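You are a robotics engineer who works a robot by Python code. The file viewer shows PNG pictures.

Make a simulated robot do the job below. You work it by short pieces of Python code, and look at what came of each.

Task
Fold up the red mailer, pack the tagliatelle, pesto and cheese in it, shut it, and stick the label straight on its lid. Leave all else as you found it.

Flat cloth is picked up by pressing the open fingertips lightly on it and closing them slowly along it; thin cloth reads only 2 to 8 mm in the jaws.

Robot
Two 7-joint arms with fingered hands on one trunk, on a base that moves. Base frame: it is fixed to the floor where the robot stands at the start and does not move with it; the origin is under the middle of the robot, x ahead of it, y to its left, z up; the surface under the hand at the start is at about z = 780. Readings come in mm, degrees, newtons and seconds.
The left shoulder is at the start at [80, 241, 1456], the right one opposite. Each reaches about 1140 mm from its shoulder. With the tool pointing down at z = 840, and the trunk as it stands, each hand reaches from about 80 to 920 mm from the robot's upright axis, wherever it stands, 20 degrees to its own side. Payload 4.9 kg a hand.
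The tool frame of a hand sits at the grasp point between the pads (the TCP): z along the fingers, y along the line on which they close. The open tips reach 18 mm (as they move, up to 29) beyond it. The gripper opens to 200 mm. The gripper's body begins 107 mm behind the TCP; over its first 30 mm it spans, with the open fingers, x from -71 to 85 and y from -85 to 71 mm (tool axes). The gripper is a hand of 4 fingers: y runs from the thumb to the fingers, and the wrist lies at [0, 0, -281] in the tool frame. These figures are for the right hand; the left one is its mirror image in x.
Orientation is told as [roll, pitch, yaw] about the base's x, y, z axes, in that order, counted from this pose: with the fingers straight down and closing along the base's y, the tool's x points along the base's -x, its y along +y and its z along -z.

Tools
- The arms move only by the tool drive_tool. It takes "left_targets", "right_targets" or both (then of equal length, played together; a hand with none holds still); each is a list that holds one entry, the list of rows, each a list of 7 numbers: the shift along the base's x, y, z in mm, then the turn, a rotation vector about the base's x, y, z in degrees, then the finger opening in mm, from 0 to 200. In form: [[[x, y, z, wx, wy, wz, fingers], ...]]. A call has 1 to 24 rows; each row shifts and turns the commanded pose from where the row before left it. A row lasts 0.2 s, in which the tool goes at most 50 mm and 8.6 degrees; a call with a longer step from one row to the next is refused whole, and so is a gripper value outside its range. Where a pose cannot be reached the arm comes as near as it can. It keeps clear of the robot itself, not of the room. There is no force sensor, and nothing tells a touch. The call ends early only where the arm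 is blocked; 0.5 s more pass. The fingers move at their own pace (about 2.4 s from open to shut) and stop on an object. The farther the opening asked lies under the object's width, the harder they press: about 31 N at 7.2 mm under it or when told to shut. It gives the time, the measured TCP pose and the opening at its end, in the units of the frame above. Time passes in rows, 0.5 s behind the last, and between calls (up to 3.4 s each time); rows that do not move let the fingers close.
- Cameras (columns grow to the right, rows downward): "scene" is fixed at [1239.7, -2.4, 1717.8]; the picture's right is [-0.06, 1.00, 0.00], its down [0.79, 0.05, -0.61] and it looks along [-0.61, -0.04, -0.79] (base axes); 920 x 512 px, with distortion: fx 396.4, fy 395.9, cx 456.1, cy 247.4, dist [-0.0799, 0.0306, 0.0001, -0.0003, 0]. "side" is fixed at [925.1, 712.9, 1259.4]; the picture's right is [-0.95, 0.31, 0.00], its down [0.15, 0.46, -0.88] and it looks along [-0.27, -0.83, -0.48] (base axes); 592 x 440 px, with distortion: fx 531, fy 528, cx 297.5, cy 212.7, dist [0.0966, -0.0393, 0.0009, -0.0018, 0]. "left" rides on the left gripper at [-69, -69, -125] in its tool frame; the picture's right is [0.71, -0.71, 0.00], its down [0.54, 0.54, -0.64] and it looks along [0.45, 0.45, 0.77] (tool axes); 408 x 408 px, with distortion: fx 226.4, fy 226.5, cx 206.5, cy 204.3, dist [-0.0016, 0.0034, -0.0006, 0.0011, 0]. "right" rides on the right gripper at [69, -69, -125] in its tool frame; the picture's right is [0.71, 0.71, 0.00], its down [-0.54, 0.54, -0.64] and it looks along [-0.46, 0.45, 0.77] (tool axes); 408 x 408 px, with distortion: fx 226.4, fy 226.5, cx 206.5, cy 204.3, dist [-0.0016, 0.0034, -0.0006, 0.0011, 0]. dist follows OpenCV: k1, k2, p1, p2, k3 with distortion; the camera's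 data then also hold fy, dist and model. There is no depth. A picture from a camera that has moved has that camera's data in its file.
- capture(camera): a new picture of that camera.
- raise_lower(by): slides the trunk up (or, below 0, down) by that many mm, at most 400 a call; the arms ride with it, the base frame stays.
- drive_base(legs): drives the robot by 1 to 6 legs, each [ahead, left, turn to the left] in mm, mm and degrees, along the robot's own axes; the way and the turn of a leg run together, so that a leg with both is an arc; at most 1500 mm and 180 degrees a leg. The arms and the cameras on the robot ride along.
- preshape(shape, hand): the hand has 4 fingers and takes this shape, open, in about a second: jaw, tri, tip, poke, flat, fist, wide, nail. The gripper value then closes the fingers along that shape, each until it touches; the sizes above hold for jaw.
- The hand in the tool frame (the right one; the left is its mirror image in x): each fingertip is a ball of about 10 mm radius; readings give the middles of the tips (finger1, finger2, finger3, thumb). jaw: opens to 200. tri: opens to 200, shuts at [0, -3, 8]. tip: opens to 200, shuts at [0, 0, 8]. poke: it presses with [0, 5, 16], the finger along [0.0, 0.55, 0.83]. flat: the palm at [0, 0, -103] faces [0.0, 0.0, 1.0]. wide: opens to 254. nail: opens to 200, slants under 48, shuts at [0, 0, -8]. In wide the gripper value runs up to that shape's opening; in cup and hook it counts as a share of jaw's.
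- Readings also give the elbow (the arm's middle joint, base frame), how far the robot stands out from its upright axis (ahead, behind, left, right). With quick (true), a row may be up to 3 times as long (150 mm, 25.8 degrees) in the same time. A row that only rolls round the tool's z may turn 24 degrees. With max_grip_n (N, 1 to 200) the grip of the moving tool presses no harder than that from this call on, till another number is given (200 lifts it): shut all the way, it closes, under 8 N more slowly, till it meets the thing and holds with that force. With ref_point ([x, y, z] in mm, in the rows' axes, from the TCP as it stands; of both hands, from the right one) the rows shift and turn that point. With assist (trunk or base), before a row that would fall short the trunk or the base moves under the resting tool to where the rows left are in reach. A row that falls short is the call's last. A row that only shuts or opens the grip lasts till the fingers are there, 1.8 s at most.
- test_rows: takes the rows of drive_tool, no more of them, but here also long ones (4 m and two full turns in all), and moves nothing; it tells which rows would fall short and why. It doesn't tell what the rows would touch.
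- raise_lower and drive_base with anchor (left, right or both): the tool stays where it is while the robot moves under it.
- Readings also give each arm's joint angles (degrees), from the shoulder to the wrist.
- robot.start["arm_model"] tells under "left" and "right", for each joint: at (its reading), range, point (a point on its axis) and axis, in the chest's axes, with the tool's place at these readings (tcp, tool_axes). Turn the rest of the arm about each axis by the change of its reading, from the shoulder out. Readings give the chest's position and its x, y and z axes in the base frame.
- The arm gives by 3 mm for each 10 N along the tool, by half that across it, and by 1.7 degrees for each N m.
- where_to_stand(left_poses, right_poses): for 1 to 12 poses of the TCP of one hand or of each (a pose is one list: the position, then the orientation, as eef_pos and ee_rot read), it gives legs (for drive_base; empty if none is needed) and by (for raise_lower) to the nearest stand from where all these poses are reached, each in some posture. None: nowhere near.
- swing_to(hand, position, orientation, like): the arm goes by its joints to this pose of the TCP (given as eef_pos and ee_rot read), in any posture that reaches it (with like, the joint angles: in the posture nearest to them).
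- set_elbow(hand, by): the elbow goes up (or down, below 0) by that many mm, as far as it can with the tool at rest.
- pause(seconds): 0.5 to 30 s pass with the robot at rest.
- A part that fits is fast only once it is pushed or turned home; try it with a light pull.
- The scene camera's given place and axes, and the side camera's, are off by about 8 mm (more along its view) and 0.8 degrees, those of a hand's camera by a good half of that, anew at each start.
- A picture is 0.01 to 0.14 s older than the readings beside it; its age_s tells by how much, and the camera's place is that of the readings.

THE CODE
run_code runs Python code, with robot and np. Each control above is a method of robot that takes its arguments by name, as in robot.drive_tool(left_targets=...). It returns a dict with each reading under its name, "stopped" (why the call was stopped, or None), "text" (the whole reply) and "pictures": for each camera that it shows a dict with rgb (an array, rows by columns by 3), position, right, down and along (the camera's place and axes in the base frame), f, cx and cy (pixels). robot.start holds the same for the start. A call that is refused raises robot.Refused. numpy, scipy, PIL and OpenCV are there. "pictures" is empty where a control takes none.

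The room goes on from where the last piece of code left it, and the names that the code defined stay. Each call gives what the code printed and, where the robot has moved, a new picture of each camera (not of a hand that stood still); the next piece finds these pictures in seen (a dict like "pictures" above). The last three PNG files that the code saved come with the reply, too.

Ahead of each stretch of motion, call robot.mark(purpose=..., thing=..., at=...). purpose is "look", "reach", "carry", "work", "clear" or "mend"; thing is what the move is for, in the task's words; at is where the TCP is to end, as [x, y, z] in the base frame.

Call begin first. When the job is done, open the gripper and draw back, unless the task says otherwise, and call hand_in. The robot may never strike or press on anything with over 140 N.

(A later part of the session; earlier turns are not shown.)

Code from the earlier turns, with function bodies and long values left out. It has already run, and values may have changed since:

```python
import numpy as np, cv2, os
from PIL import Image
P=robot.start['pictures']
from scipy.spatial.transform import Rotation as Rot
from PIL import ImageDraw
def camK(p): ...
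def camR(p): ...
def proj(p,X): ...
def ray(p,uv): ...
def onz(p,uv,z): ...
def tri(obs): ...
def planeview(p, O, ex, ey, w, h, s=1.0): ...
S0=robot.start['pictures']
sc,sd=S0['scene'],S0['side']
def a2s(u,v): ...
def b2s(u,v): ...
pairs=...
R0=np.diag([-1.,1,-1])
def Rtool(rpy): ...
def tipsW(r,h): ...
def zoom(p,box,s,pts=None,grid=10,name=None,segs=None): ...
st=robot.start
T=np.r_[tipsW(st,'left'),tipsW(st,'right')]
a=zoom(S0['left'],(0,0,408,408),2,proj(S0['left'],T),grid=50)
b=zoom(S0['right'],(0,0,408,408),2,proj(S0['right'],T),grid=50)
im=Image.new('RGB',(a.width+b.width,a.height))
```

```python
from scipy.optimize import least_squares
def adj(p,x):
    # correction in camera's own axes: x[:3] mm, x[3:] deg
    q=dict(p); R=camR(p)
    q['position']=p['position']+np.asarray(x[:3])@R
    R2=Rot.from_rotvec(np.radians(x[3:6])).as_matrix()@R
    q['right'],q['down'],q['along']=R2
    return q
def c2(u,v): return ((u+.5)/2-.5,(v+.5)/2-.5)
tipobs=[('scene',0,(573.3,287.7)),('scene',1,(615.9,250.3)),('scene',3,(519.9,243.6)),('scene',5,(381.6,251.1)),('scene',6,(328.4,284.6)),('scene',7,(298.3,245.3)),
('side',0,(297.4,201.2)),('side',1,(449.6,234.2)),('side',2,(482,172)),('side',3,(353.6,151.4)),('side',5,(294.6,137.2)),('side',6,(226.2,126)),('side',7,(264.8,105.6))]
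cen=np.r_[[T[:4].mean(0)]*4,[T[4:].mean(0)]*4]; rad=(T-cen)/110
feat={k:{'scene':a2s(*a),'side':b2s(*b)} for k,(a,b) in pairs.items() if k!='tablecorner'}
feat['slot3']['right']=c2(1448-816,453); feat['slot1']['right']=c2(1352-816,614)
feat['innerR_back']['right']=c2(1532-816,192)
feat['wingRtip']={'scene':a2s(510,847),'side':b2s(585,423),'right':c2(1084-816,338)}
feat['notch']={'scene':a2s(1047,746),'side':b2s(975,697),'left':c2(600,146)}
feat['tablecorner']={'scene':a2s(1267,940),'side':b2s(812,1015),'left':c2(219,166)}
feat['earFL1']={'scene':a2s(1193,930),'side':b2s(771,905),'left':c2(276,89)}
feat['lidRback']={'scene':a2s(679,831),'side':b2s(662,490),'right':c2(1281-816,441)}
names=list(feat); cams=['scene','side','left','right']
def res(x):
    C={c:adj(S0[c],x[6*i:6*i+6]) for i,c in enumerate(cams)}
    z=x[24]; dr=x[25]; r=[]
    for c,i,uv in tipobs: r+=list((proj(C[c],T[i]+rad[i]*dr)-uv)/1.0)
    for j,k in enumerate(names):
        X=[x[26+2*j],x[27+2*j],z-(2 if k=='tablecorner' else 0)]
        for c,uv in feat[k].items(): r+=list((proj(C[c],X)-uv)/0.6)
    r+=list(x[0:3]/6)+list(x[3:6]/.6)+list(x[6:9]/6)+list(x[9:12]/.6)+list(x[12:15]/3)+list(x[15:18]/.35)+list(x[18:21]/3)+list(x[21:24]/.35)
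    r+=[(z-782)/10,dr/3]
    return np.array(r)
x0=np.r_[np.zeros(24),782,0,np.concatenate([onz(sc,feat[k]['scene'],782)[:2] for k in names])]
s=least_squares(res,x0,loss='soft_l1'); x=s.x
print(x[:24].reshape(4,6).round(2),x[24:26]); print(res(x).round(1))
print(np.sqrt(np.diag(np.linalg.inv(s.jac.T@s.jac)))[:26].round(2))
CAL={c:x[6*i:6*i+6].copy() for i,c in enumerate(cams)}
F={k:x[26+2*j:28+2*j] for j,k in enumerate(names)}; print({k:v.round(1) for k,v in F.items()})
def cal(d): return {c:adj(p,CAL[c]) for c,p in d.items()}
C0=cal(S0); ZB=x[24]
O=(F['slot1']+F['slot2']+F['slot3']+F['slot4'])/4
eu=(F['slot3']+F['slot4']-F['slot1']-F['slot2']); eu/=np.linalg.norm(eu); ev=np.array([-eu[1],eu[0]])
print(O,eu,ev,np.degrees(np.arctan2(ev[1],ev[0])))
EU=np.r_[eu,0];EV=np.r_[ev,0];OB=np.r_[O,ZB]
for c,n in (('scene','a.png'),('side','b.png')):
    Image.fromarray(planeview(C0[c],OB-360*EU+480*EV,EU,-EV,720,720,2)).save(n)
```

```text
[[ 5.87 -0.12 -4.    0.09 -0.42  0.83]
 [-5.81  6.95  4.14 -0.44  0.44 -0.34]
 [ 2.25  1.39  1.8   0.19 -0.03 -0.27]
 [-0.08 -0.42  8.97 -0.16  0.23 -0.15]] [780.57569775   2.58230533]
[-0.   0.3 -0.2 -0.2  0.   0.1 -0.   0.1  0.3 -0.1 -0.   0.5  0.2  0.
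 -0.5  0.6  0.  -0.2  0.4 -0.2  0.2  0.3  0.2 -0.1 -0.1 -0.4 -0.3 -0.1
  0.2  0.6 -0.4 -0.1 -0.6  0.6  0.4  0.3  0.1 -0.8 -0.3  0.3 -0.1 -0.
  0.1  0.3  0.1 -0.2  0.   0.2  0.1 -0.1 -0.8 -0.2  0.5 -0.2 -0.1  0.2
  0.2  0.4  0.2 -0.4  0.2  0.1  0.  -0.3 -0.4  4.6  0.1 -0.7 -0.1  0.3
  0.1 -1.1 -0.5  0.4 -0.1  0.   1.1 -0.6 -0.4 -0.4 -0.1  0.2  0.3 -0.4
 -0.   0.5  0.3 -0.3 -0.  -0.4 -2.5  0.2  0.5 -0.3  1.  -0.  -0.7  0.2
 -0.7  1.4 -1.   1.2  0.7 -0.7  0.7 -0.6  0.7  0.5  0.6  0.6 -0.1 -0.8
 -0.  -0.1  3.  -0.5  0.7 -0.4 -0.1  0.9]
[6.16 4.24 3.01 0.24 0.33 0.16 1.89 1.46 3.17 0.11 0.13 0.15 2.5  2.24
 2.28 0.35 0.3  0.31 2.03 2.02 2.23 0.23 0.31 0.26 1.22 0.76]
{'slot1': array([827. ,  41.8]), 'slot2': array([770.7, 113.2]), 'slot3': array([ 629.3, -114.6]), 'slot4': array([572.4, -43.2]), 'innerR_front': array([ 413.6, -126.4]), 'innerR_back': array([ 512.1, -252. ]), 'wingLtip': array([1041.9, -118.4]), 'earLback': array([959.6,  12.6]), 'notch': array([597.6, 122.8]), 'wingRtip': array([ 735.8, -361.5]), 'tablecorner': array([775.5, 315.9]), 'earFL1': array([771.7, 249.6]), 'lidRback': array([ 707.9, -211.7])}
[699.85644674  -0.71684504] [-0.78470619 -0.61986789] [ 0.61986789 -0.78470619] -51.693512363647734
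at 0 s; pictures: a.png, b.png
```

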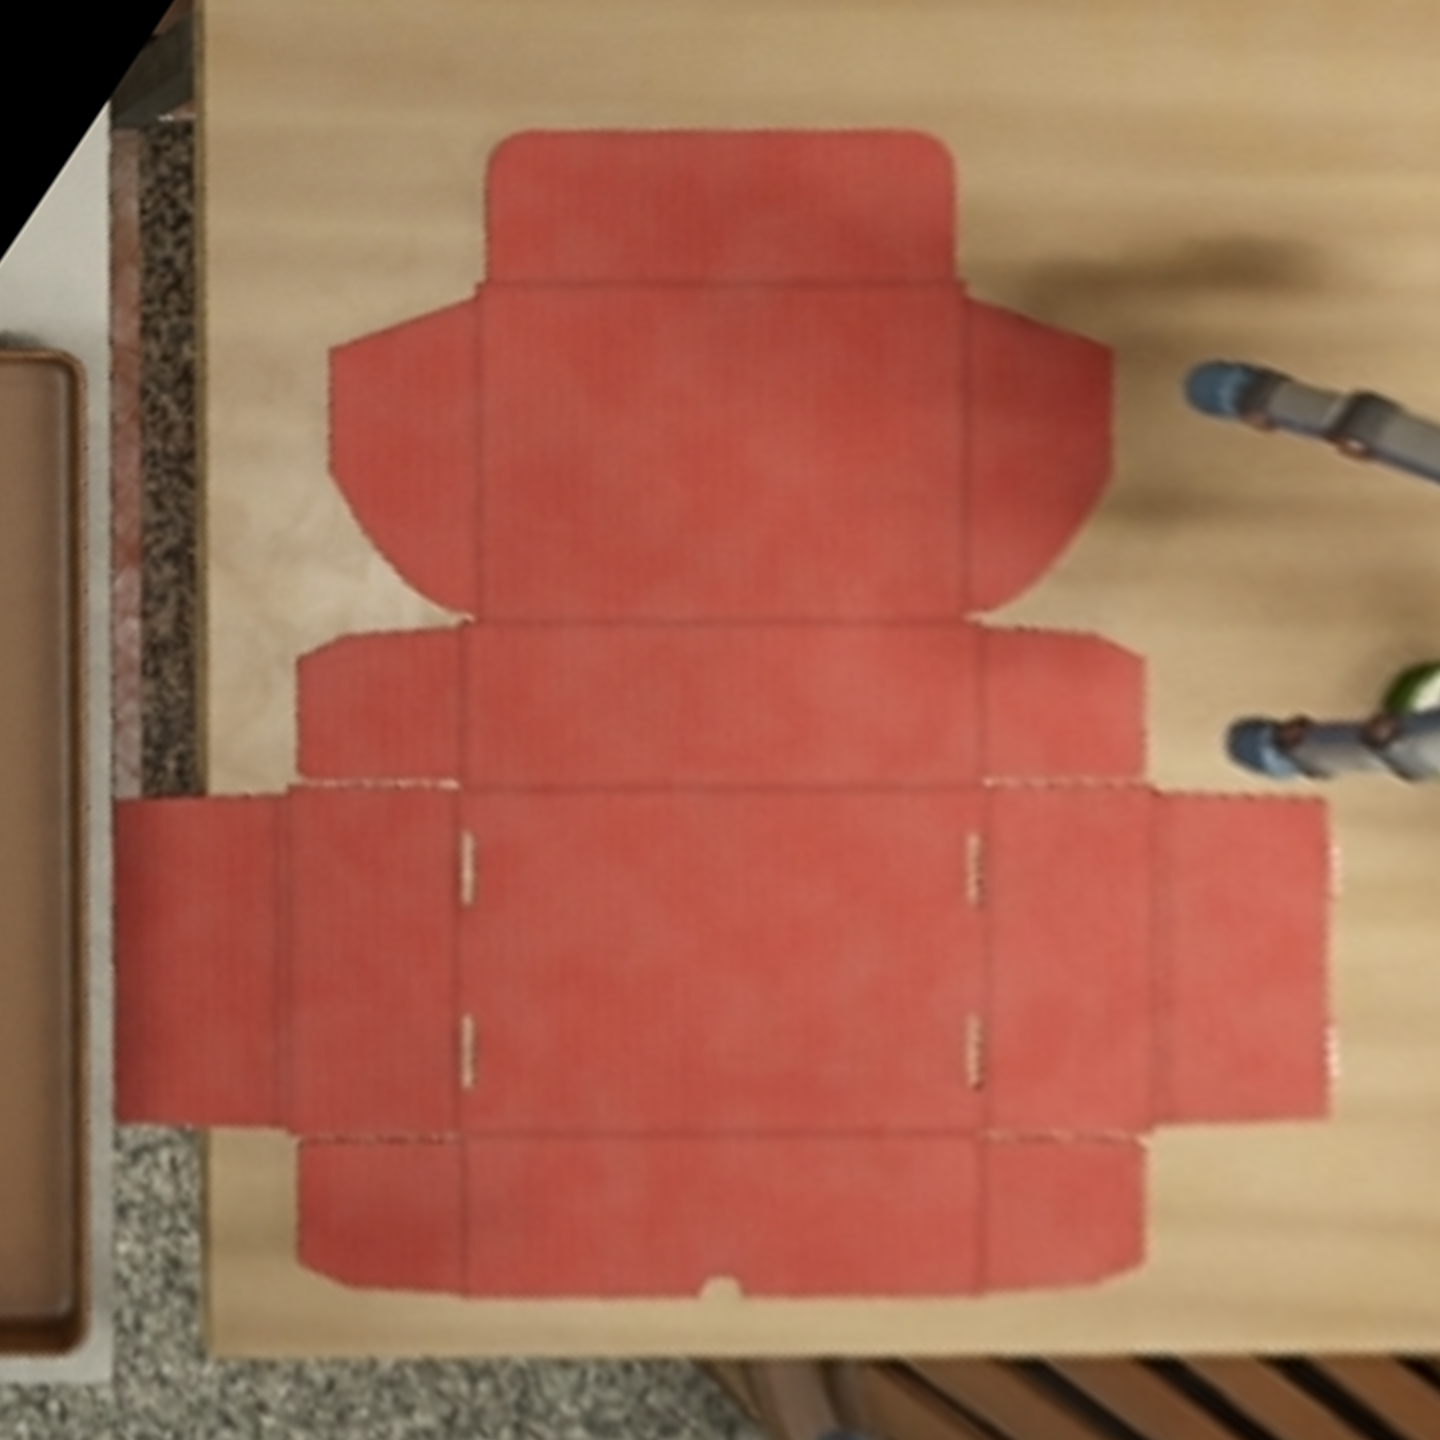

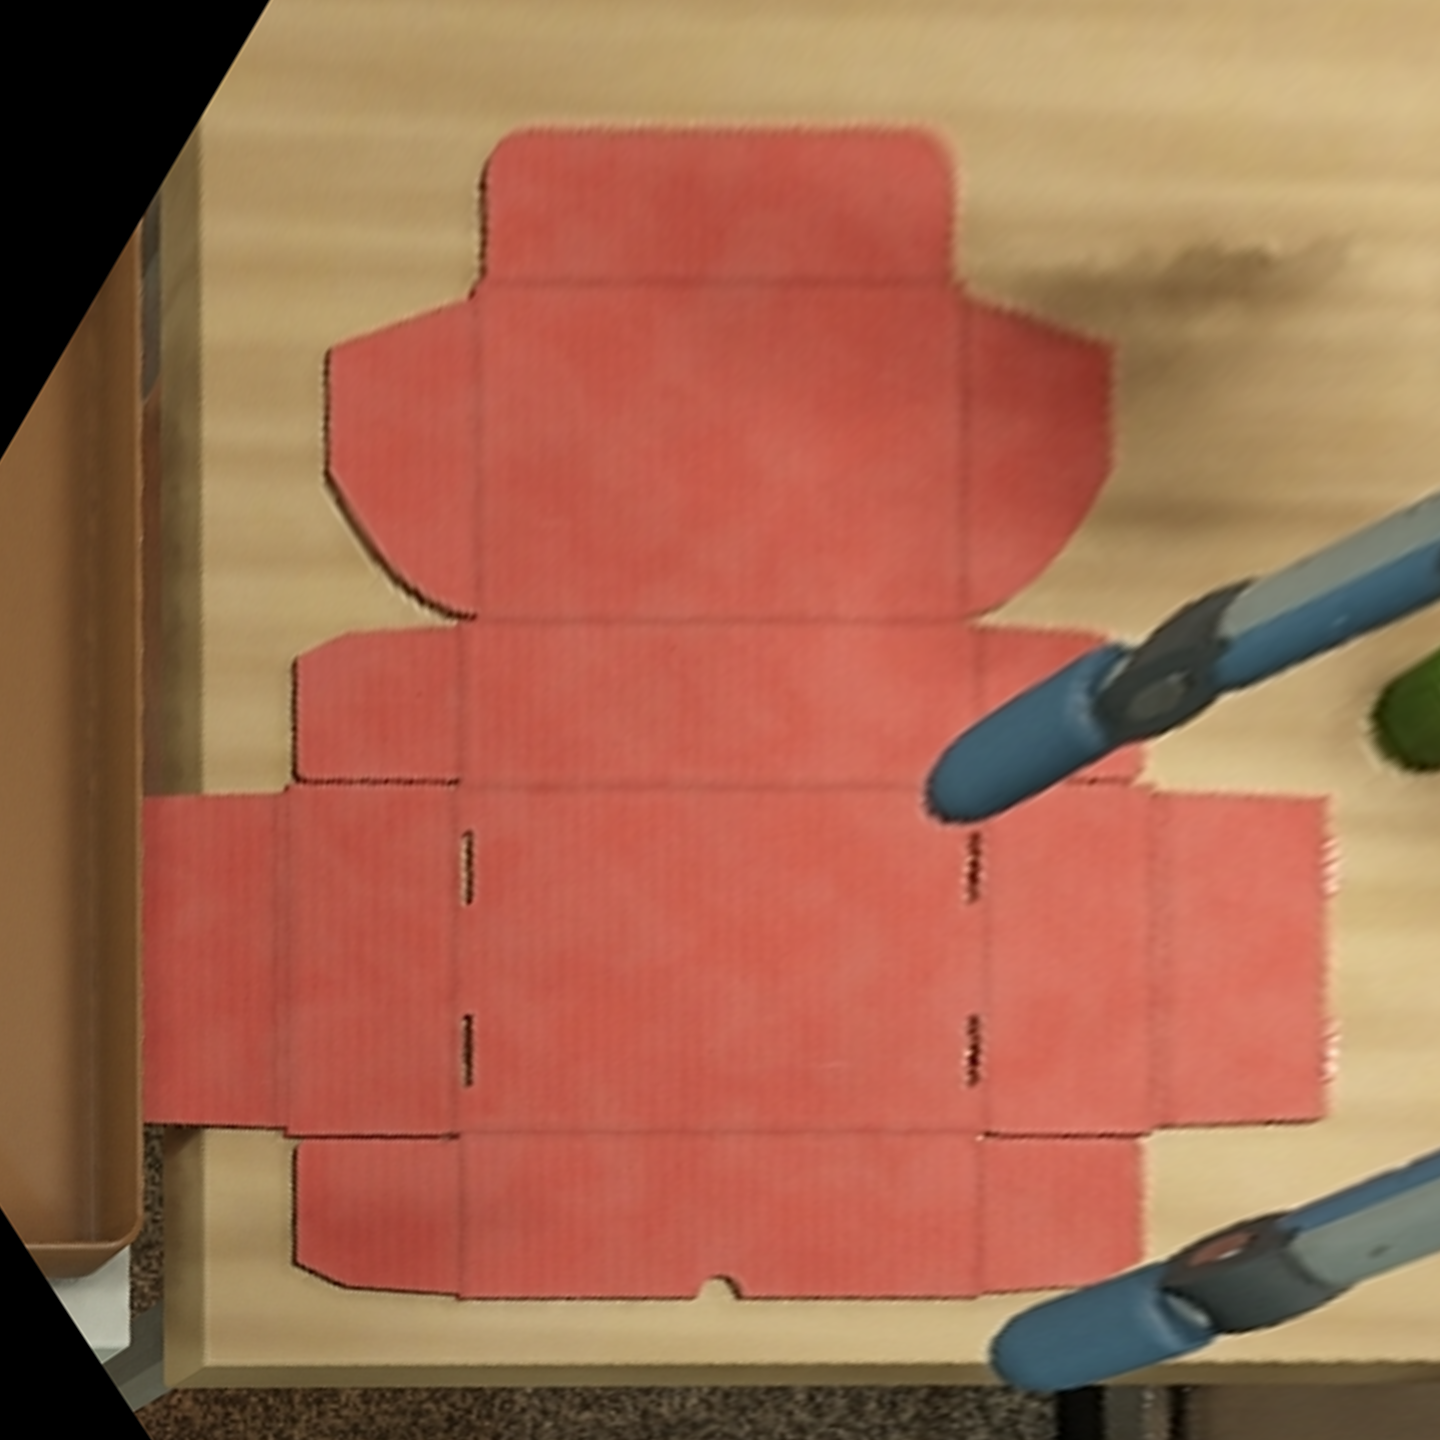

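```python
BM=np.array([EU,EV,[0,0,1.]])
OT=np.r_[O,780.]   # table frame: origin under the base centre, z=0 at 780
def W(p): return OT+np.asarray(p,float)@BM
def B(p): return (np.asarray(p,float)-OT)@BM.T
sc,sd=C0['scene'],C0['side']
print('robot',B([0,0,780]),'cams',B(sc['position']),B(sd['position']))
zoom(sc,(195,100,400,285),7,name='a.png')
zoom(sc,(420,320,640,440),7,name='b.png')
Image.fromarray(planeview(sc,W([-420,650,0]),EU,-EV,1900,1000,0.9)).save('c.png')
for k,(a,b) in {'traycorner':((1311,1003),(645,1000)),'cartcorner':((1318,982),(744,1068)),'tagl1':((277,740),(604,303)),'tagl2':((437,683),(720,331)),'pestotop':((611,634),(855,390)),'cardtopR':((429,79),(1296,9)),'cardbase':((518,458),(1012,311)),'dispbase':((327,473),(0,0))}.items():
    if b==(0,0): print(k,B(onz(sc,a2s(*a),780)).round(0)); continue
    X,e=tri([(sc,a2s(*a)),(sd,b2s(*b))]); print(k,B(X).round(0),e)
```

```text
robot [ 548.73733493 -434.38105066    0.        ] cams [-427.83908536  332.46451383  941.04798618] [-622.06757068 -415.35211637  471.31436888]
traycorner [-324. -163.   46.] [array([-0. , -0.2]), array([-0.4,  0.3])]
cartcorner [-309. -200.   15.] [array([-0.1, -0.8]), array([-1.6,  1.2])]
tagl1 [402. 447.  29.] [array([-0.1,  0.5]), array([ 0.4, -0.4])]
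tagl2 [384. 292.  31.] [array([ 0.1, -0.9]), array([-0.8,  0.6])]
pestotop [354. 122.  18.] [array([-0. , -0.1]), array([-0.1,  0. ])]
cardtopR [1076.  -26.  261.] [array([ 0.1, -0.4]), array([-0.4,  0.4])]
cardbase [651.  98.  14.] [array([-0.2,  1.3]), array([ 1.4, -1.3])]
dispbase [776. 287.   0.]
at 0 s; pictures: a.png, b.png, c.png
```

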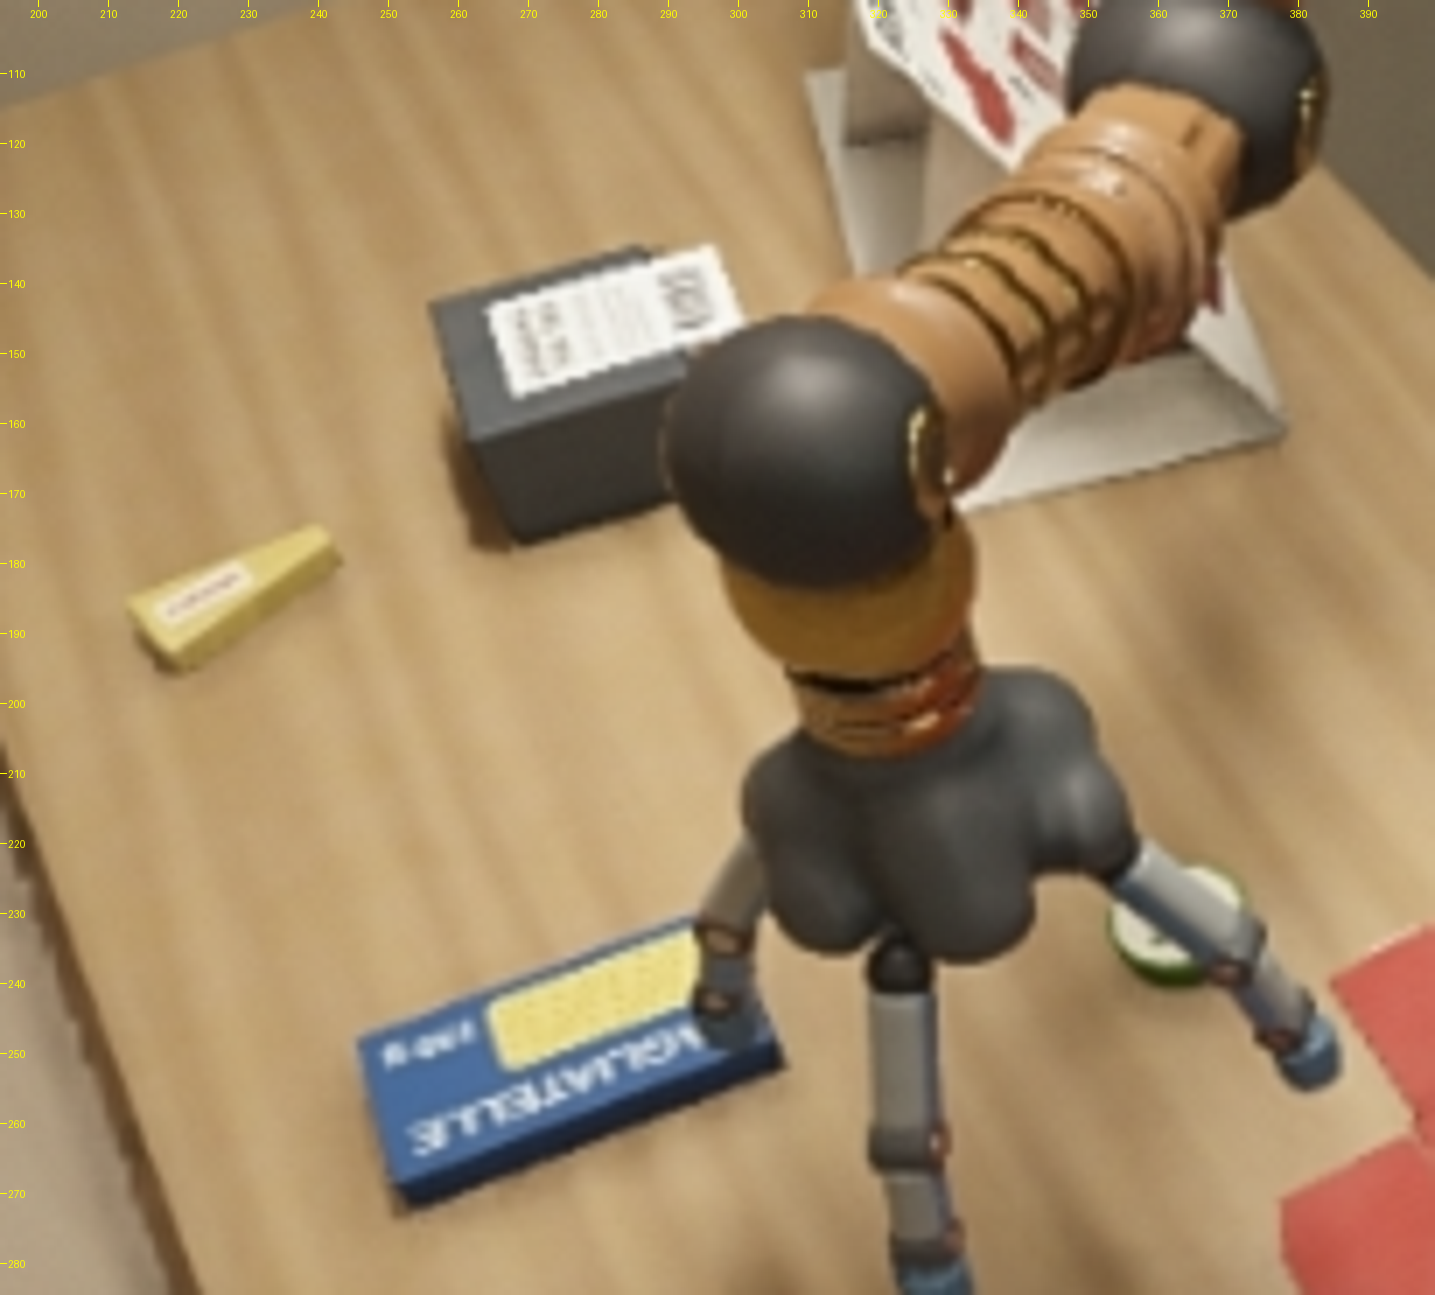

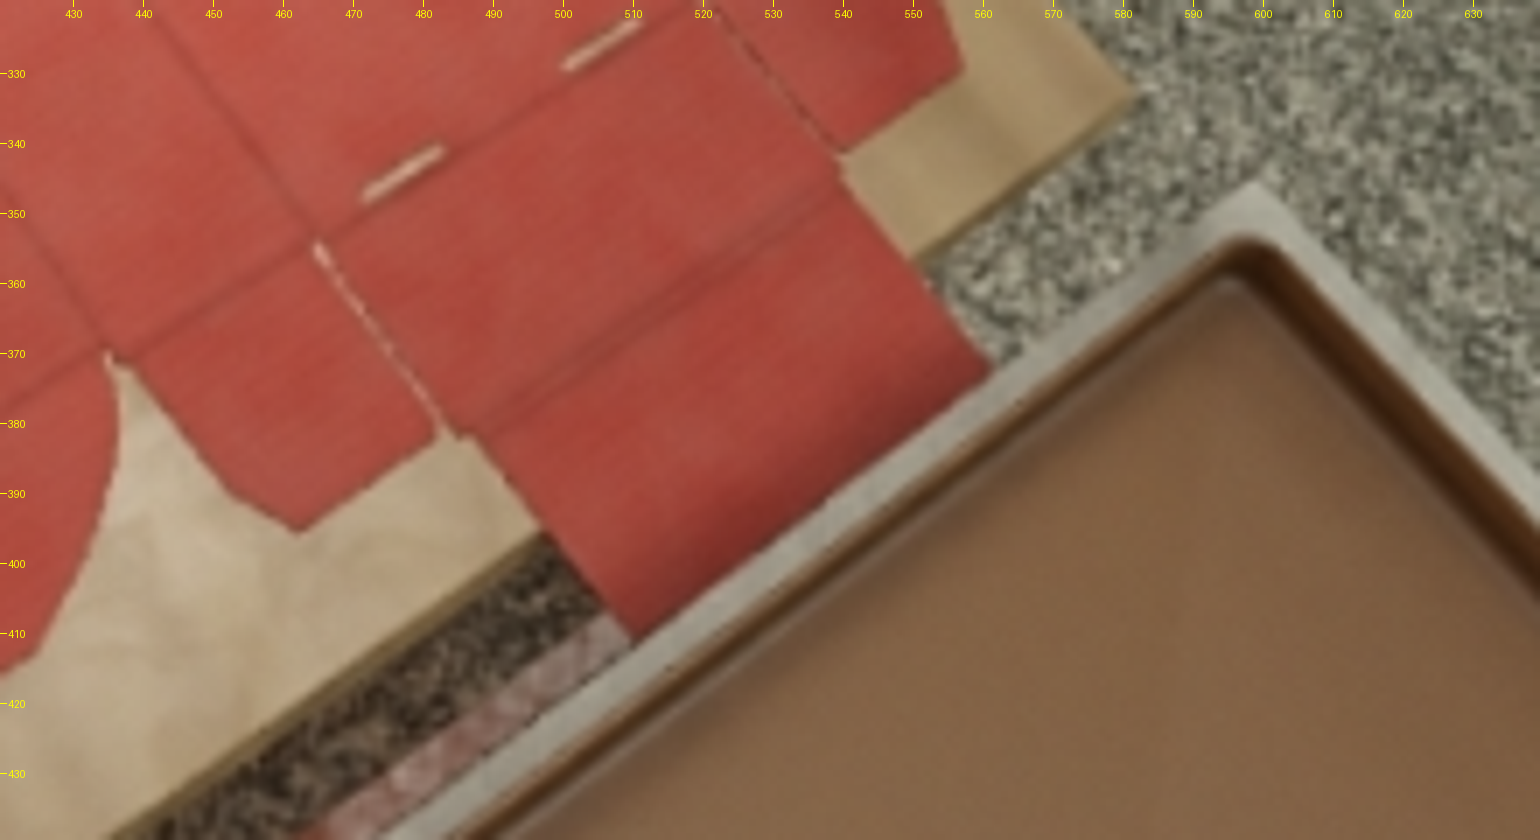

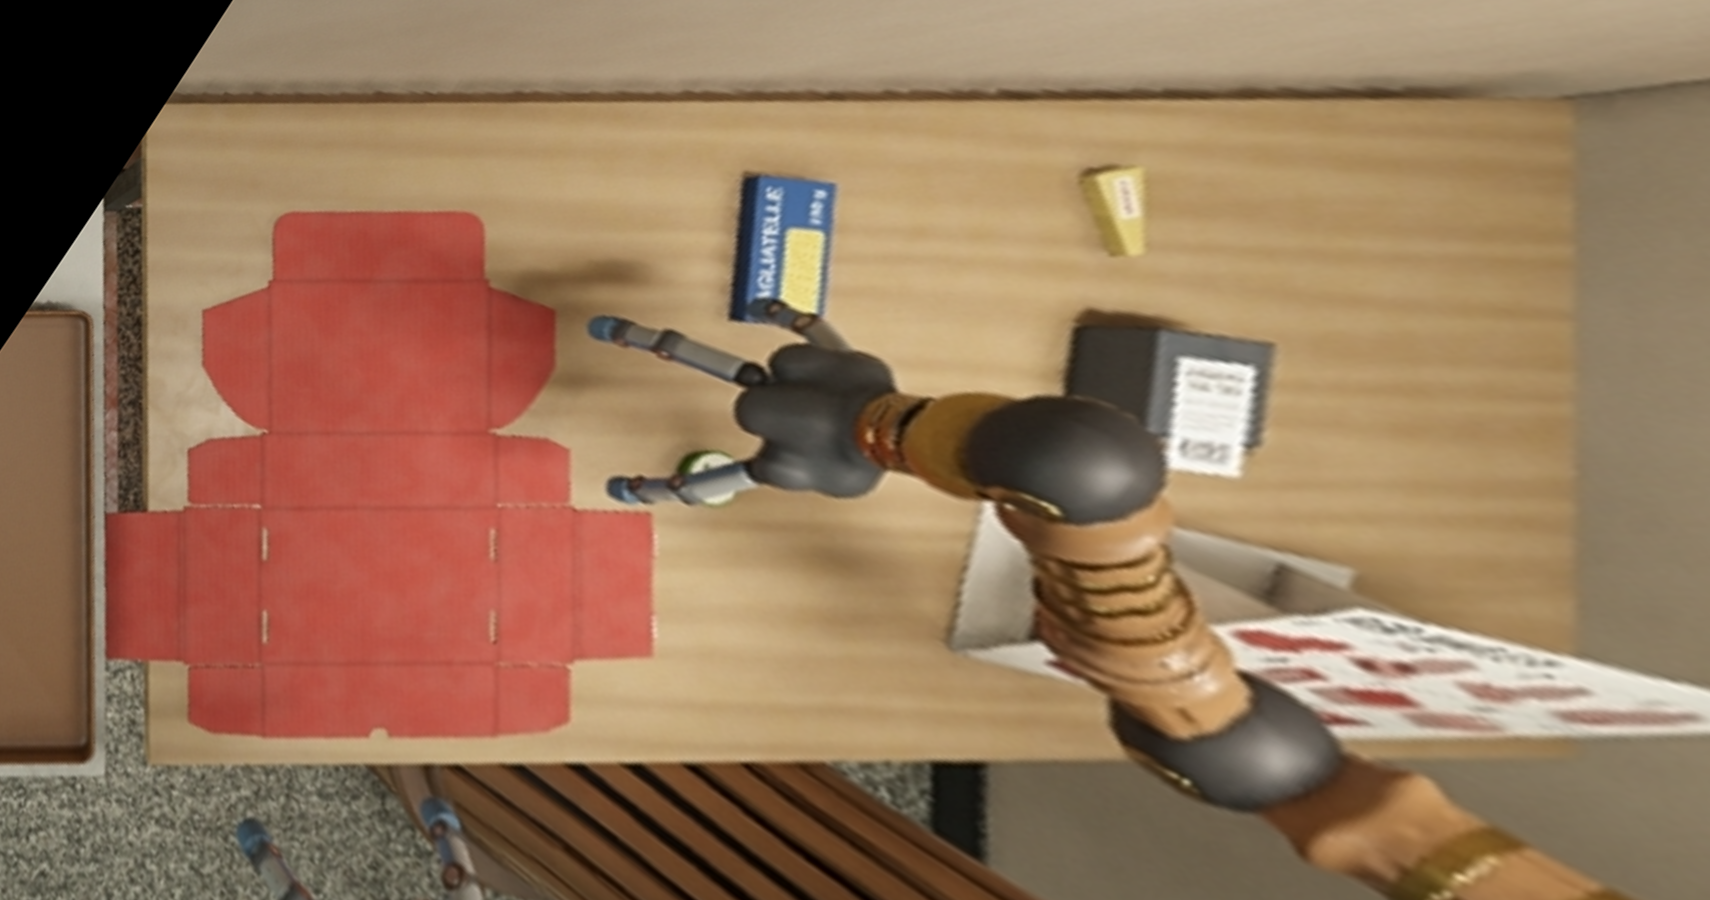

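```python
def toTool(r,h,X): return (np.asarray(X)-np.array(r[h+'_eef_pos']))@Rtool(r[h+'_ee_rot'])
def z5(u,v): return ((u+.5)/5-.5+210,(v+.5)/5-.5+80)
def onplane(p,uv,P0,n):
    d=ray(p,uv); t=((np.asarray(P0)-p['position'])@n)/(d@n); return np.squeeze(p['position']+d*t[:,None])
for nm,uv in dict(base=(700,50),pip=(528,318),dip=(466,502),tip=(439,608)).items():
    print(nm,toTool(st,'left',onplane(sd,z5(*uv),st['left_eef_pos'],np.array([0,1.,0]))).round(1))
for nm,uv in dict(base=(1245,10),pip=(1335,225),dip=(1357,382),tip=(1362,462)).items():
    print(nm,toTool(st,'left',onplane(sd,z5(*uv),st['left_eef_pos'],np.array([0,1.,0]))).round(1))
for nm,uv in dict(base=(1112,100),pip=(1185,425),dip=(1198,655),tip=(1200,773)).items():
    print(nm,toTool(st,'left',onplane(sd,z5(*uv),st['left_eef_pos'],np.array([1,0.,0]))).round(1))
# trunk radius at table height from scene picture
for uv in [(430,140),(518,140),(432,175),(515,200)]:
    d=ray(sc,uv)[0]; p=sc['position']; t=-(p[:2]@d[:2])/(d[:2]@d[:2]); print(uv,(p+t*d).round(0))
print([m for m in dir(robot) if not m.startswith('_')])
am=st['arm_model']['right']; pts=np.array(am['point']); print(np.linalg.norm(pts[3]-pts[1]),np.linalg.norm(pts[5]-pts[3]),np.linalg.norm(np.array(am['tcp'])-pts[5]))
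```

```text
base [ -57.7    0.2 -105.8]
pip [-93.    0.1 -54.7]
dip [-106.4    0.   -15.9]
tip [-112.5   -0.     7.9]
base [  63.8    0.2 -101.9]
pip [ 94.1   0.1 -51.9]
dip [106.7   0.  -13.1]
tip [111.8  -0.    7.5]
base [   0.2   55.8 -104.8]
pip [  0.1  92.1 -54.8]
dip [  0.  105.7 -14.3]
tip [ -0.  111.4   7.8]
(430, 140) [  23. -167.  782.]
(518, 140) [ 21. 163. 804.]
(432, 175) [  23. -165.  605.]
(515, 200) [ 30. 191. 495.]
['Refused', 'start']
449.06055270976543 414.8452603079852 280.7078552516833
at 0 s; pictures: none, as the robot has not moved
```

```python
AM=st['arm_model']
def fk(h,q):
    m=AM[h]; R=np.eye(3); t=np.zeros(3); pts=[]; ax=[]
    for i in range(7):
        p=np.array(m['point'][i]); a=np.array(m['axis'][i]); a=a/np.linalg.norm(a)
        pts.append(R@p+t); ax.append(R@a)
        Ri=cv2.Rodrigues(a*np.radians(q[i]-m['at'][i]))[0]
        t=R@(p-Ri@p)+t; R=R@Ri
    return R@np.array(m['tcp'])+t, R@np.array(m['tool_axes']).T, np.array(pts), np.array(ax)
def logR(R): return Rot.from_matrix(R).as_rotvec()
def ik(h,p,R,q0,it=60,cen=0.05):
    rg=np.array(AM[h]['range']); q=np.array(q0,float); mid=rg.mean(1); hw=(rg[:,1]-rg[:,0])/2
    for k in range(it):
        P,Q,pts,ax=fk(h,q); e=np.r_[p-P,200*logR(R@Q.T)]
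        J=np.r_[np.cross(ax,P-pts).T,200*ax.T]*np.pi/180
        x=(q-mid)/hw; w=1/(1+5*x**8); Jw=J*w
        Ji=(w[:,None]*Jw.T)@np.linalg.inv(Jw@Jw.T+1e-2*np.eye(6))
        dq=Ji@e+(np.eye(7)-Ji@J)@(-cen*hw*x**5)*(k<it-6)
        dq*=min(1,15/max(1e-9,abs(dq).max())); q=np.clip(q+dq,rg[:,0],rg[:,1])
    P,Q,pts,ax=fk(h,q); return q,np.linalg.norm(p-P),np.degrees(np.linalg.norm(logR(R@Q.T))),pts
def unit(v): v=np.asarray(v,float); return v/np.linalg.norm(v)
def dirv(az,el):  # table frame: az from +v towards +u (deg), el = degrees below horizontal
    a,e=np.radians([az,el]); return np.array([np.sin(a)*np.cos(e),np.cos(a)*np.cos(e),-np.sin(e)])
def Rz_(d): return Rot.from_euler('z',d,degrees=True).as_matrix()
def ori(az,el,roll=0):
    # tool axes (columns) in table frame; roll 0: tool +y is up/forward (thumb underneath)
    z=dirv(az,el); y=dirv(az,el-90); return np.c_[np.cross(y,z),y,z]@Rz_(roll)
def chestT(p,R,stand,hz):   # table-frame pose -> chest frame
    M=np.array([[0,1,0],[-1,0,0],[0,0,1.]])
    return M@(np.array(p,float)-[stand[0],stand[1],hz-780])-[7,0,0], M@R
print('start ori in robot-aligned table frame: az=-90, el=90 ->\n', (np.array([[0,1,0],[-1,0,0],[0,0,1.]])@ori(-90,90)).round(2))
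poses={'hold0':('right',[0,-60,10],(-30,50)),'hold1':('right',[60,-230,5],(-30,50)),'holdV':('right',[60,-150,10],(-90,88)),'holdS':('right',[60,-150,10],(-90,55)),
'liftB0':('left',[-50,-30,20],(90,28)),'liftB1':('left',[-30,-100,70],(130,25)),'liftB2':('left',[0,-100,70],(150,35)),'liftF0':('left',[-30,-310,-25],(70,-30)),'liftF1':('left',[-30,-230,70],(45,20)),'pinchL':('left',[-70,-165,30],(90,88))}
for stand in [(60,-720),(60,-650)]:
  for hz in (1356,1456,1556,1656):
    print(stand,hz)
    for k,(h,p,(az,el)) in poses.items():
        best=None
        for roll in (45,135,-45,-135):
            q,ep,er,pts=ik(h,*chestT(p,ori(az,el,roll),stand,hz),AM[h]['at'])
            rg=np.array(AM[h]['range']); mg=np.minimum(q-rg[:,0],rg[:,1]-q)[:6].min()
            if best is None or (ep+er,-mg)<best[0]: best=((round(ep+er),-mg),q,roll,pts)
        print('   ',k,best[0][0],round(-best[0][1]),best[1].round(),best[2],'elb z',round(best[3][3][2]+hz-780))
```

```text
start ori in robot-aligned table frame: az=-90, el=90 ->
 [[-1.  0.  0.]
 [ 0.  1.  0.]
 [ 0.  0. -1.]]
(60, -720) 1356
    hold0 0 42 [ -9.   3. -19. 105.   3. -69.  43.] 45 elb z 133
    hold1 0 21 [ 20. -27. -35. 126.  -0. -66.  22.] 45 elb z 162
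    holdV 0 32 [  30.   60. -102.  101.   59.  -83.   31.] 45 elb z 348
    holdS 0 22 [ 48.  14. -66. 103.  45. -93. -16.] 45 elb z 146
    liftB0 0 14 [ -19.   76.  133.   70.  -61. -101.  158.] 45 elb z 442
    liftB1 0 19 [ 34.  57. -89.  54. 123. -96. 112.] 135 elb z 334
    liftB2 0 17 [ 21.  66. -99.  49. 124. -98. 101.] 135 elb z 391
    liftF0 0 3 [ 104.   24. -138.   60.  161.  -88.  168.] 45 elb z 155
    liftF1 0 1 [  93.   58. -146.  126.  -38.  -14.   26.] 45 elb z 307
    pinchL 0 13 [-53.  96. 134. 112. -77. -49. 164.] 45 elb z 595
(60, -720) 1456
    hold0 0 54 [ -6.   2. -21.  93.   3. -55.  42.] 45 elb z 231
    hold1 0 34 [ 23. -28. -33. 113.   4. -53.  16.] 45 elb z 264
    holdV 0 18 [ 27.  23. -71.  91.  23. -97.   0.] 45 elb z 271
    holdS 0 26 [  9.   5. -20.  91.  36. -89. -32.] 45 elb z 235
    liftB0 0 15 [-13.  64. 132.  51. -56. -95. 163.] 45 elb z 456
    liftB1 0 7 [  -9.   62.  127.   26.  -81. -108.  159.] 45 elb z 446
    liftB2 0 9 [ -11.   61.  118.   12.  -87. -106.  159.] 45 elb z 447
    liftF0 11 4 [  36.   12.  -55.   14.  140. -111.  159.] 45 elb z 245
    liftF1 0 31 [ 60. -35. -23. 111.  58. -80. 127.] 135 elb z 286
    pinchL 0 10 [-51.  85. 137. 102. -70. -47. 164.] 45 elb z 609
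(60, -720) 1556
    hold0 0 70 [ -6.   4. -22.  77.   3. -41.  42.] 45 elb z 333
    hold1 0 40 [ 26. -26. -33.  98.   8. -41.  10.] 45 elb z 358
    holdV 0 29 [  3.  13. -37.  76.  10. -86. -13.] 45 elb z 350
    holdS 0 38 [  5.   7. -17.  76.  37. -77. -40.] 45 elb z 337
    liftB0 9 9 [  5.  48. 133.  11. -65. -77. 172.] 45 elb z 457
    liftB1 32 15 [ 13.  46. -59.  17.  97. -95. -92.] -45 elb z 480
    liftB2 33 16 [  5.  50. -67.  18.  91. -95. 172.] 45 elb z 502
    liftF0 86 12 [ 37.  10. -62.  14. 146. -99. -24.] -135 elb z 339
    liftF1 0 38 [ 54. -28. -20.  93.  65. -71. 117.] 135 elb z 363
    pinchL 0 6 [-48.  75. 141.  89. -67. -43. 166.] 45 elb z 631
(60, -720) 1656
    hold0 0 52 [-12.  10. -20.  54.   4. -24.  45.] 45 elb z 444
    hold1 0 47 [ 29. -19. -35.  78.  15. -27.   5.] 45 elb z 443
    holdV 0 45 [ -4.  17. -33.  56.  12. -70. -13.] 45 elb z 461
    holdS 0 51 [  3.  13. -17.  53.  43. -63. -50.] 45 elb z 449
    liftB0 66 18 [ 11.  30. -11.  20.  70. -69.  97.] 135 elb z 512
    liftB1 74 15 [ 12.  40. -56.  17.  92. -84. 172.] 45 elb z 553
    liftB2 67 8 [ -2.  45. -45.  10.  71. -85. -14.] -135 elb z 585
    liftF0 126 13 [ 45.   9. -70.  15. 143. -86. -25.] -135 elb z 437
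    liftF1 0 46 [ 52. -20. -21.  72.  75. -64. 104.] 135 elb z 442
    pinchL 0 3 [-43.  65. 144.  72. -71. -36. 172.] 45 elb z 660
(60, -650) 1356
    hold0 0 33 [ -0.  -5. -29. 114.  -1. -69.  43.] 45 elb z 128
    hold1 0 15 [ 16. -37. -31. 132.  -2. -62.  19.] 45 elb z 199
    holdV 0 31 [  33.   60. -108.  111.   56.  -84.   39.] 45 elb z 342
    holdS 0 13 [   7.   -2.  -17.  113.   35. -102.  -24.] 45 elb z 128
    liftB0 0 10 [ -23.   77.  134.   84.  -60. -105.  149.] 45 elb z 448
    liftB1 0 24 [ 46.  54. -95.  72. 120. -91. 119.] 135 elb z 310
    liftB2 0 22 [  32.   63. -100.   69.  120.  -93.  111.] 135 elb z 372
    liftF0 0 16 [-21. -20.  19.  66. 132. -99.  91.] 135 elb z 142
    liftF1 0 17 [ 53. -44. -15. 130.  60. -86. 134.] 135 elb z 226
    pinchL 0 14 [-61.  94. 133. 121. -67. -54. 157.] 45 elb z 578
(60, -650) 1456
    hold0 0 46 [  4.  -7. -31. 101.  -1. -55.  41.] 45 elb z 228
    hold1 0 28 [ 21. -38. -29. 118.   4. -49.  11.] 45 elb z 300
    holdV 0 12 [  16.    5.  -48.  100.    5. -103.  -12.] 45 elb z 233
    holdS 0 24 [  8.  -4. -18. 101.  33. -91. -33.] 45 elb z 228
    liftB0 0 13 [ -21.   64.  132.   67.  -51. -102.  154.] 45 elb z 457
    liftB1 0 7 [ -21.   68.  132.   55.  -86. -108.  141.] 45 elb z 485
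    liftB2 0 11 [ -30.   69.  126.   53.  -92. -104.  136.] 45 elb z 498
    liftF0 0 2 [  62.    9.  -84.   16.  143. -113.  156.] 45 elb z 236
    liftF1 0 26 [ 49. -40. -12. 115.  64. -79. 124.] 135 elb z 307
    pinchL 0 9 [  96.   10. -118.  111.   12. -106.  161.] 135 elb z 233
(60, -650) 1556
    hold0 0 61 [  6.  -5. -33.  86.  -0. -41.  41.] 45 elb z 328
    hold1 0 30 [ 28. -36. -29. 102.  12. -38.  -1.] 45 elb z 392
    holdV 0 26 [  9.   4. -40.  87.   4. -89. -14.] 45 elb z 333
    holdS 0 36 [ 12.  -3. -21.  86.  34. -79. -41.] 45 elb z 328
    liftB0 0 18 [-11.  52. 129.  42. -49. -91. 160.] 45 elb z 480
    liftB1 0 10 [  -3.   49.  118.   12.  -73. -102.  161.] 45 elb z 473
    liftB2 1 9 [  1.  49. -78.  11. 103. -97. -12.] -135 elb z 493
    liftF0 54 8 [  52.    9.  -71.   10.  138. -104.  152.] 45 elb z 337
    liftF1 0 32 [ 50. -34. -12.  97.  67. -75. 112.] 135 elb z 384
    pinchL 0 26 [ 81. -29. -65.  98. -24. -87. 118.] 135 elb z 377
(60, -650) 1656
    hold0 0 63 [  3.   1. -35.  65.  -2. -26.  49.] 45 elb z 430
    hold1 0 36 [ 33. -30. -30.  83.  22. -27. -12.] 45 elb z 470
    holdV 0 41 [  4.   8. -40.  69.   7. -74. -12.] 45 elb z 438
    holdS 0 49 [ 11.   2. -23.  66.  39. -66. -49.] 45 elb z 431
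    liftB0 33 2 [  9.  39. 127.   4. -60. -69. 169.] 45 elb z 513
    liftB1 44 16 [ 14.  37. -59.  18.  92. -88. 172.] 45 elb z 536
    liftB2 40 17 [  6.  42. -70.  19.  91. -86. 170.] 45 elb z 556
    liftF0 98 13 [ 77.   7. -88.  15. 128. -90. -27.] -135 elb z 433
    liftF1 0 40 [ 53. -26. -13.  76.  72. -71.  99.] 135 elb z 457
    pinchL 0 25 [ 82. -21. -68.  82. -18. -75. 125.] 135 elb z 454
at 0 s; pictures: none, as the robot has not moved
```

```python
HEAD=np.degrees(np.arctan2(EV[1],EV[0]))
def arc_leg(cur,tgt_xy,tgt_h):
    d=np.array(tgt_xy)-cur[:2]; th=np.radians(tgt_h-cur[2]); h=np.radians(cur[2])
    L=np.linalg.norm(d)*((th/2)/np.sin(th/2) if abs(th)>1e-6 else 1); a=np.arctan2(d[1],d[0])-h-th/2
    return [L*np.cos(a),L*np.sin(a),np.degrees(th)]
cur=np.array(st['robot x, y, heading']); tgt=W([60,-680,0])[:2]
leg=arc_leg(cur,tgt,HEAD); print(tgt,leg)
p=cur[:2].copy(); h=cur[2]
for i in range(101):
    if i%20==0:
        R=Rz_(h); print(i,B(np.r_[p,780]).round(),[B(np.r_[p,0]+R@np.array(st[k])).round() for k in ('right_elbow','right_eef_pos','left_eef_pos')])
    p=p+(Rz_(h+leg[2]/200)@np.r_[leg[:2],0])[:2]/100; h+=leg[2]/100
robot.mark(purpose='reach',thing='red mailer',at=W([393,-43,118]).round().tolist())
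r=robot.drive_base(legs=[[round(v,1) for v in leg]]); print(r['text'])
```

```text
[231.26391129 495.69128917] [np.float64(-4.29328017289027), np.float64(566.8361435954639), np.float64(-51.89351236364774)]
0 [ 551. -437.    0.] [array([560., -34., 266.]), array([255., 219., 119.]), array([-119., -211.,  225.])]
20 [ 474. -520.    0.] [array([ 556., -125.,  266.]), array([301., 178., 119.]), array([-145., -177.,  225.])]
40 [ 383. -587.    0.] [array([ 535., -214.,  266.]), array([339., 130., 119.]), array([-164., -139.,  225.])]
60 [ 281. -638.    0.] [array([ 498., -298.,  266.]), array([367.,  76., 119.]), array([-175.,  -98.,  225.])]
80 [ 173. -669.    0.] [array([ 447., -373.,  266.]), array([386.,  18., 119.]), array([-179.,  -56.,  225.])]
100 [  60. -680.    0.] [array([ 383., -439.,  266.]), array([393., -43., 119.]), array([-176.,  -14.,  225.])]
time_s: 3.6
left_eef_pos: [833.1, 106.9, 1004.7]
left_ee_rot: [0.0, 0.0, -53.6]
left_gripper_width: 199.8
left_shape: jaw
left_fingertips: [[-109.6, -0.2, 8.1], [-0.6, 109.1, 8.2], [109.7, -0.6, 7.7], [0.6, -110.2, 8.5]]
left_joint angles: [44.7, 42.4, -65.2, 102.3, 42.7, -115.6, 125.1]
left_elbow: [795.0, 497.4, 1137.3]
right_eef_pos: [357.3, -209.6, 899.1]
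right_ee_rot: [0.0, 0.1, -53.6]
right_gripper_width: 200.0
right_shape: jaw
right_fingertips: [[109.2, -0.1, 7.9], [0.3, 109.0, 7.4], [-108.9, -0.1, 7.5], [-0.2, -110.4, 7.3]]
right_joint angles: [33.7, 19.2, -30.3, 98.7, 10.6, -115.0, -90.3]
right_elbow: [131.6, 115.5, 1043.3]
trunk travel left (down, up): [-474.0, 366.0]
robot x, y, heading: [244.3, 496.7, -53.7]
stands out: [787.0, 300.0, 523.0, 455.0]
chest position: [249.2, 496.6, 1456.2]
chest axes: [[0.5936, -0.8047, -0.0042], [0.8047, 0.5937, 0.0009], [0.0018, -0.0039, 1.0]]
cut short: leg 1
at 4 s; pictures: scene, right, left, side
```

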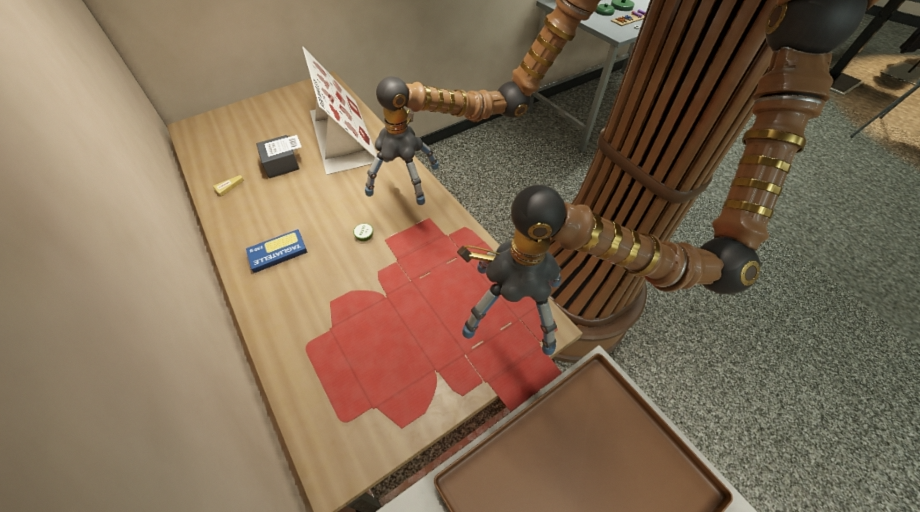

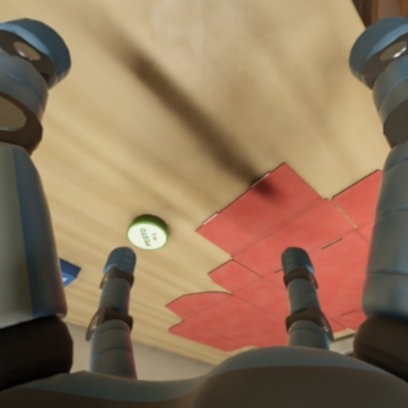

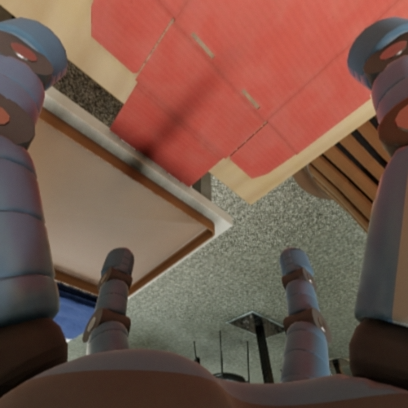

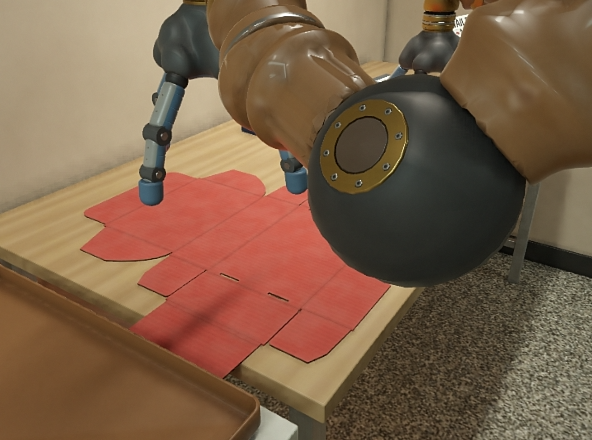

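```python
print(r['stopped'], {k:v for k,v in r.items() if k not in('text','pictures') and 'left' not in k and 'right' not in k})
S1={c:dict(p) for c,p in seen.items()}; r1=r
def rotabout(p,a,deg):
    R=cv2.Rodrigues(np.array(a,float)*np.radians(deg))[0]; T=np.eye(4); T[:3,:3]=R; T[:3,3]=np.array(p)-R@np.array(p); return T
DIM=dict(w=132,d=86,eu=129,eo=211.5,ft=168.3,bt=169.5,lt=337.5,tt=415.3,lu=121,wo=196,so=215.5,sb=222.5,si=303.5)
def box_polys(pose=(0,0,0),A={},zt=1.0):
    D=DIM; g=lambda k:A.get(k,0.)
    T0=np.eye(4); T0[:3,:3]=Rz_(pose[2]); T0[:3,3]=[pose[0],pose[1],zt]
    if g('tilt'): T0=rotabout([0,A.get('edge',-200),0],[1,0,0],g('tilt'))@T0
    Ts={'base':T0}; P={}
    P['base']=[(-D['w'],-D['d']),(D['w'],-D['d']),(D['w'],D['d']),(-D['w'],D['d'])]
    Ts['F']=T0@rotabout([0,-D['d'],0],[-1,0,0],g('F')); P['F']=[(-D['eu'],-D['d']),(-D['eu'],-D['ft']),(-10,-D['ft']),(-7,-D['ft']+7),(0,-D['ft']+10),(7,-D['ft']+7),(10,-D['ft']),(D['eu'],-D['ft']),(D['eu'],-D['d'])]
    Ts['B']=T0@rotabout([0,D['d'],0],[1,0,0],g('B')); P['B']=[(-D['eu'],D['d']),(-D['eu'],D['bt']),(D['eu'],D['bt']),(D['eu'],D['d'])]
    Ts['lid']=Ts['B']@rotabout([0,D['bt'],0],[1,0,0],g('lid')); P['lid']=[(-D['lu'],D['bt']),(-D['lu'],D['lt']),(D['lu'],D['lt']),(D['lu'],D['bt'])]
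    Ts['tuck']=Ts['lid']@rotabout([0,D['lt'],0],[1,0,0],g('tuck')); t=D['tt']
    P['tuck']=[(-117,D['lt']),(-117,t-22),(-111,t-7),(-95,t),(95,t),(111,t-7),(117,t-22),(117,D['lt'])]
    for s,n in ((-1,'L'),(1,'R')):
        ax=[0,-s,0]; m=lambda L:[(s*a,b) for a,b in L]
        for sv,w in ((-1,'F'),(1,'B')):
            k='e'+w+n; Ts[k]=Ts[w]@rotabout([s*D['eu'],0,0],ax,g(k))
            P[k]=m([(D['eu'],sv*89),(D['eo'],sv*89.5),(D['eo'],sv*151),(187,sv*163),(D['eu'],sv*167)])
        k='w'+n; Ts[k]=Ts['lid']@rotabout([s*D['lu'],0,0],ax,g(k))
        P[k]=m([(D['lu'],172),(135,175),(155,188),(175,210),(D['wo'],245),(D['wo'],305),(D['lu'],332)])
        Ts[n]=T0@rotabout([s*D['w'],0,0],ax,g(n)); P[n]=m([(D['w'],-86),(D['so'],-86),(D['so'],86),(D['w'],86)])
        k='b'+n; Ts[k]=Ts[n]@rotabout([s*D['so'],0,0],ax,g(k)); P[k]=m([(D['so'],-84),(D['sb'],-84),(D['sb'],84),(D['so'],84)])
        k2='i'+n; Ts[k2]=Ts[k]@rotabout([s*D['sb'],0,0],ax,g(k2)); P[k2]=m([(D['sb'],-83),(D['si'],-80.5),(D['si'],80.5),(D['sb'],83)])
    out={k:(np.c_[np.array(v,float),np.zeros(len(v)),np.ones(len(v))]@Ts[k].T)[:,:3] for k,v in P.items()}
    return out,Ts
def box_segs(p,polys,only=None):
    segs=[]
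    for k,V in polys.items():
        if only and k not in only: continue
        V=np.r_[V,V[:1]]; X=np.concatenate([np.linspace(a,b,5) for a,b in zip(V[:-1],V[1:])])
        uv=proj(p,W(X)); segs+=[uv[i:i+2] for i in range(len(uv)-1)]
    return segs
def hcat(ims,name):
    im=Image.new('RGB',(sum(i.width for i in ims),max(i.height for i in ims))); x=0
    for i in ims: im.paste(i,(x,0)); x+=i.width
    im.save(name)
C1=cal(S1); PB,_=box_polys()
T1=np.r_[tipsW(r,'left'),tipsW(r,'right')]
zoom(C1['scene'],(290,140,600,440),4.5,proj(C1['scene'],T1),segs=box_segs(C1['scene'],PB),name='a.png',grid=20)
zoom(C1['side'],(60,140,420,400),4,proj(C1['side'],T1),segs=box_segs(C1['side'],PB),name='b.png',grid=20)
hcat([zoom(C1[c],(0,0,408,408),2.3,segs=box_segs(C1[c],PB),grid=50) for c in('left','right')],'c.png')
```

```text
None {'stopped': None, 'time_s': 3.6, 'robot x, y, heading': [244.3, 496.7, -53.7], 'stands out': [787.0, 300.0, 523.0, 455.0], 'chest position': [249.2, 496.6, 1456.2], 'chest axes': [[0.5936, -0.8047, -0.0042], [0.8047, 0.5937, 0.0009], [0.0018, -0.0039, 1.0]], 'cut short': 'leg 1'}
at 4 s; pictures: a.png, b.png, c.png
```

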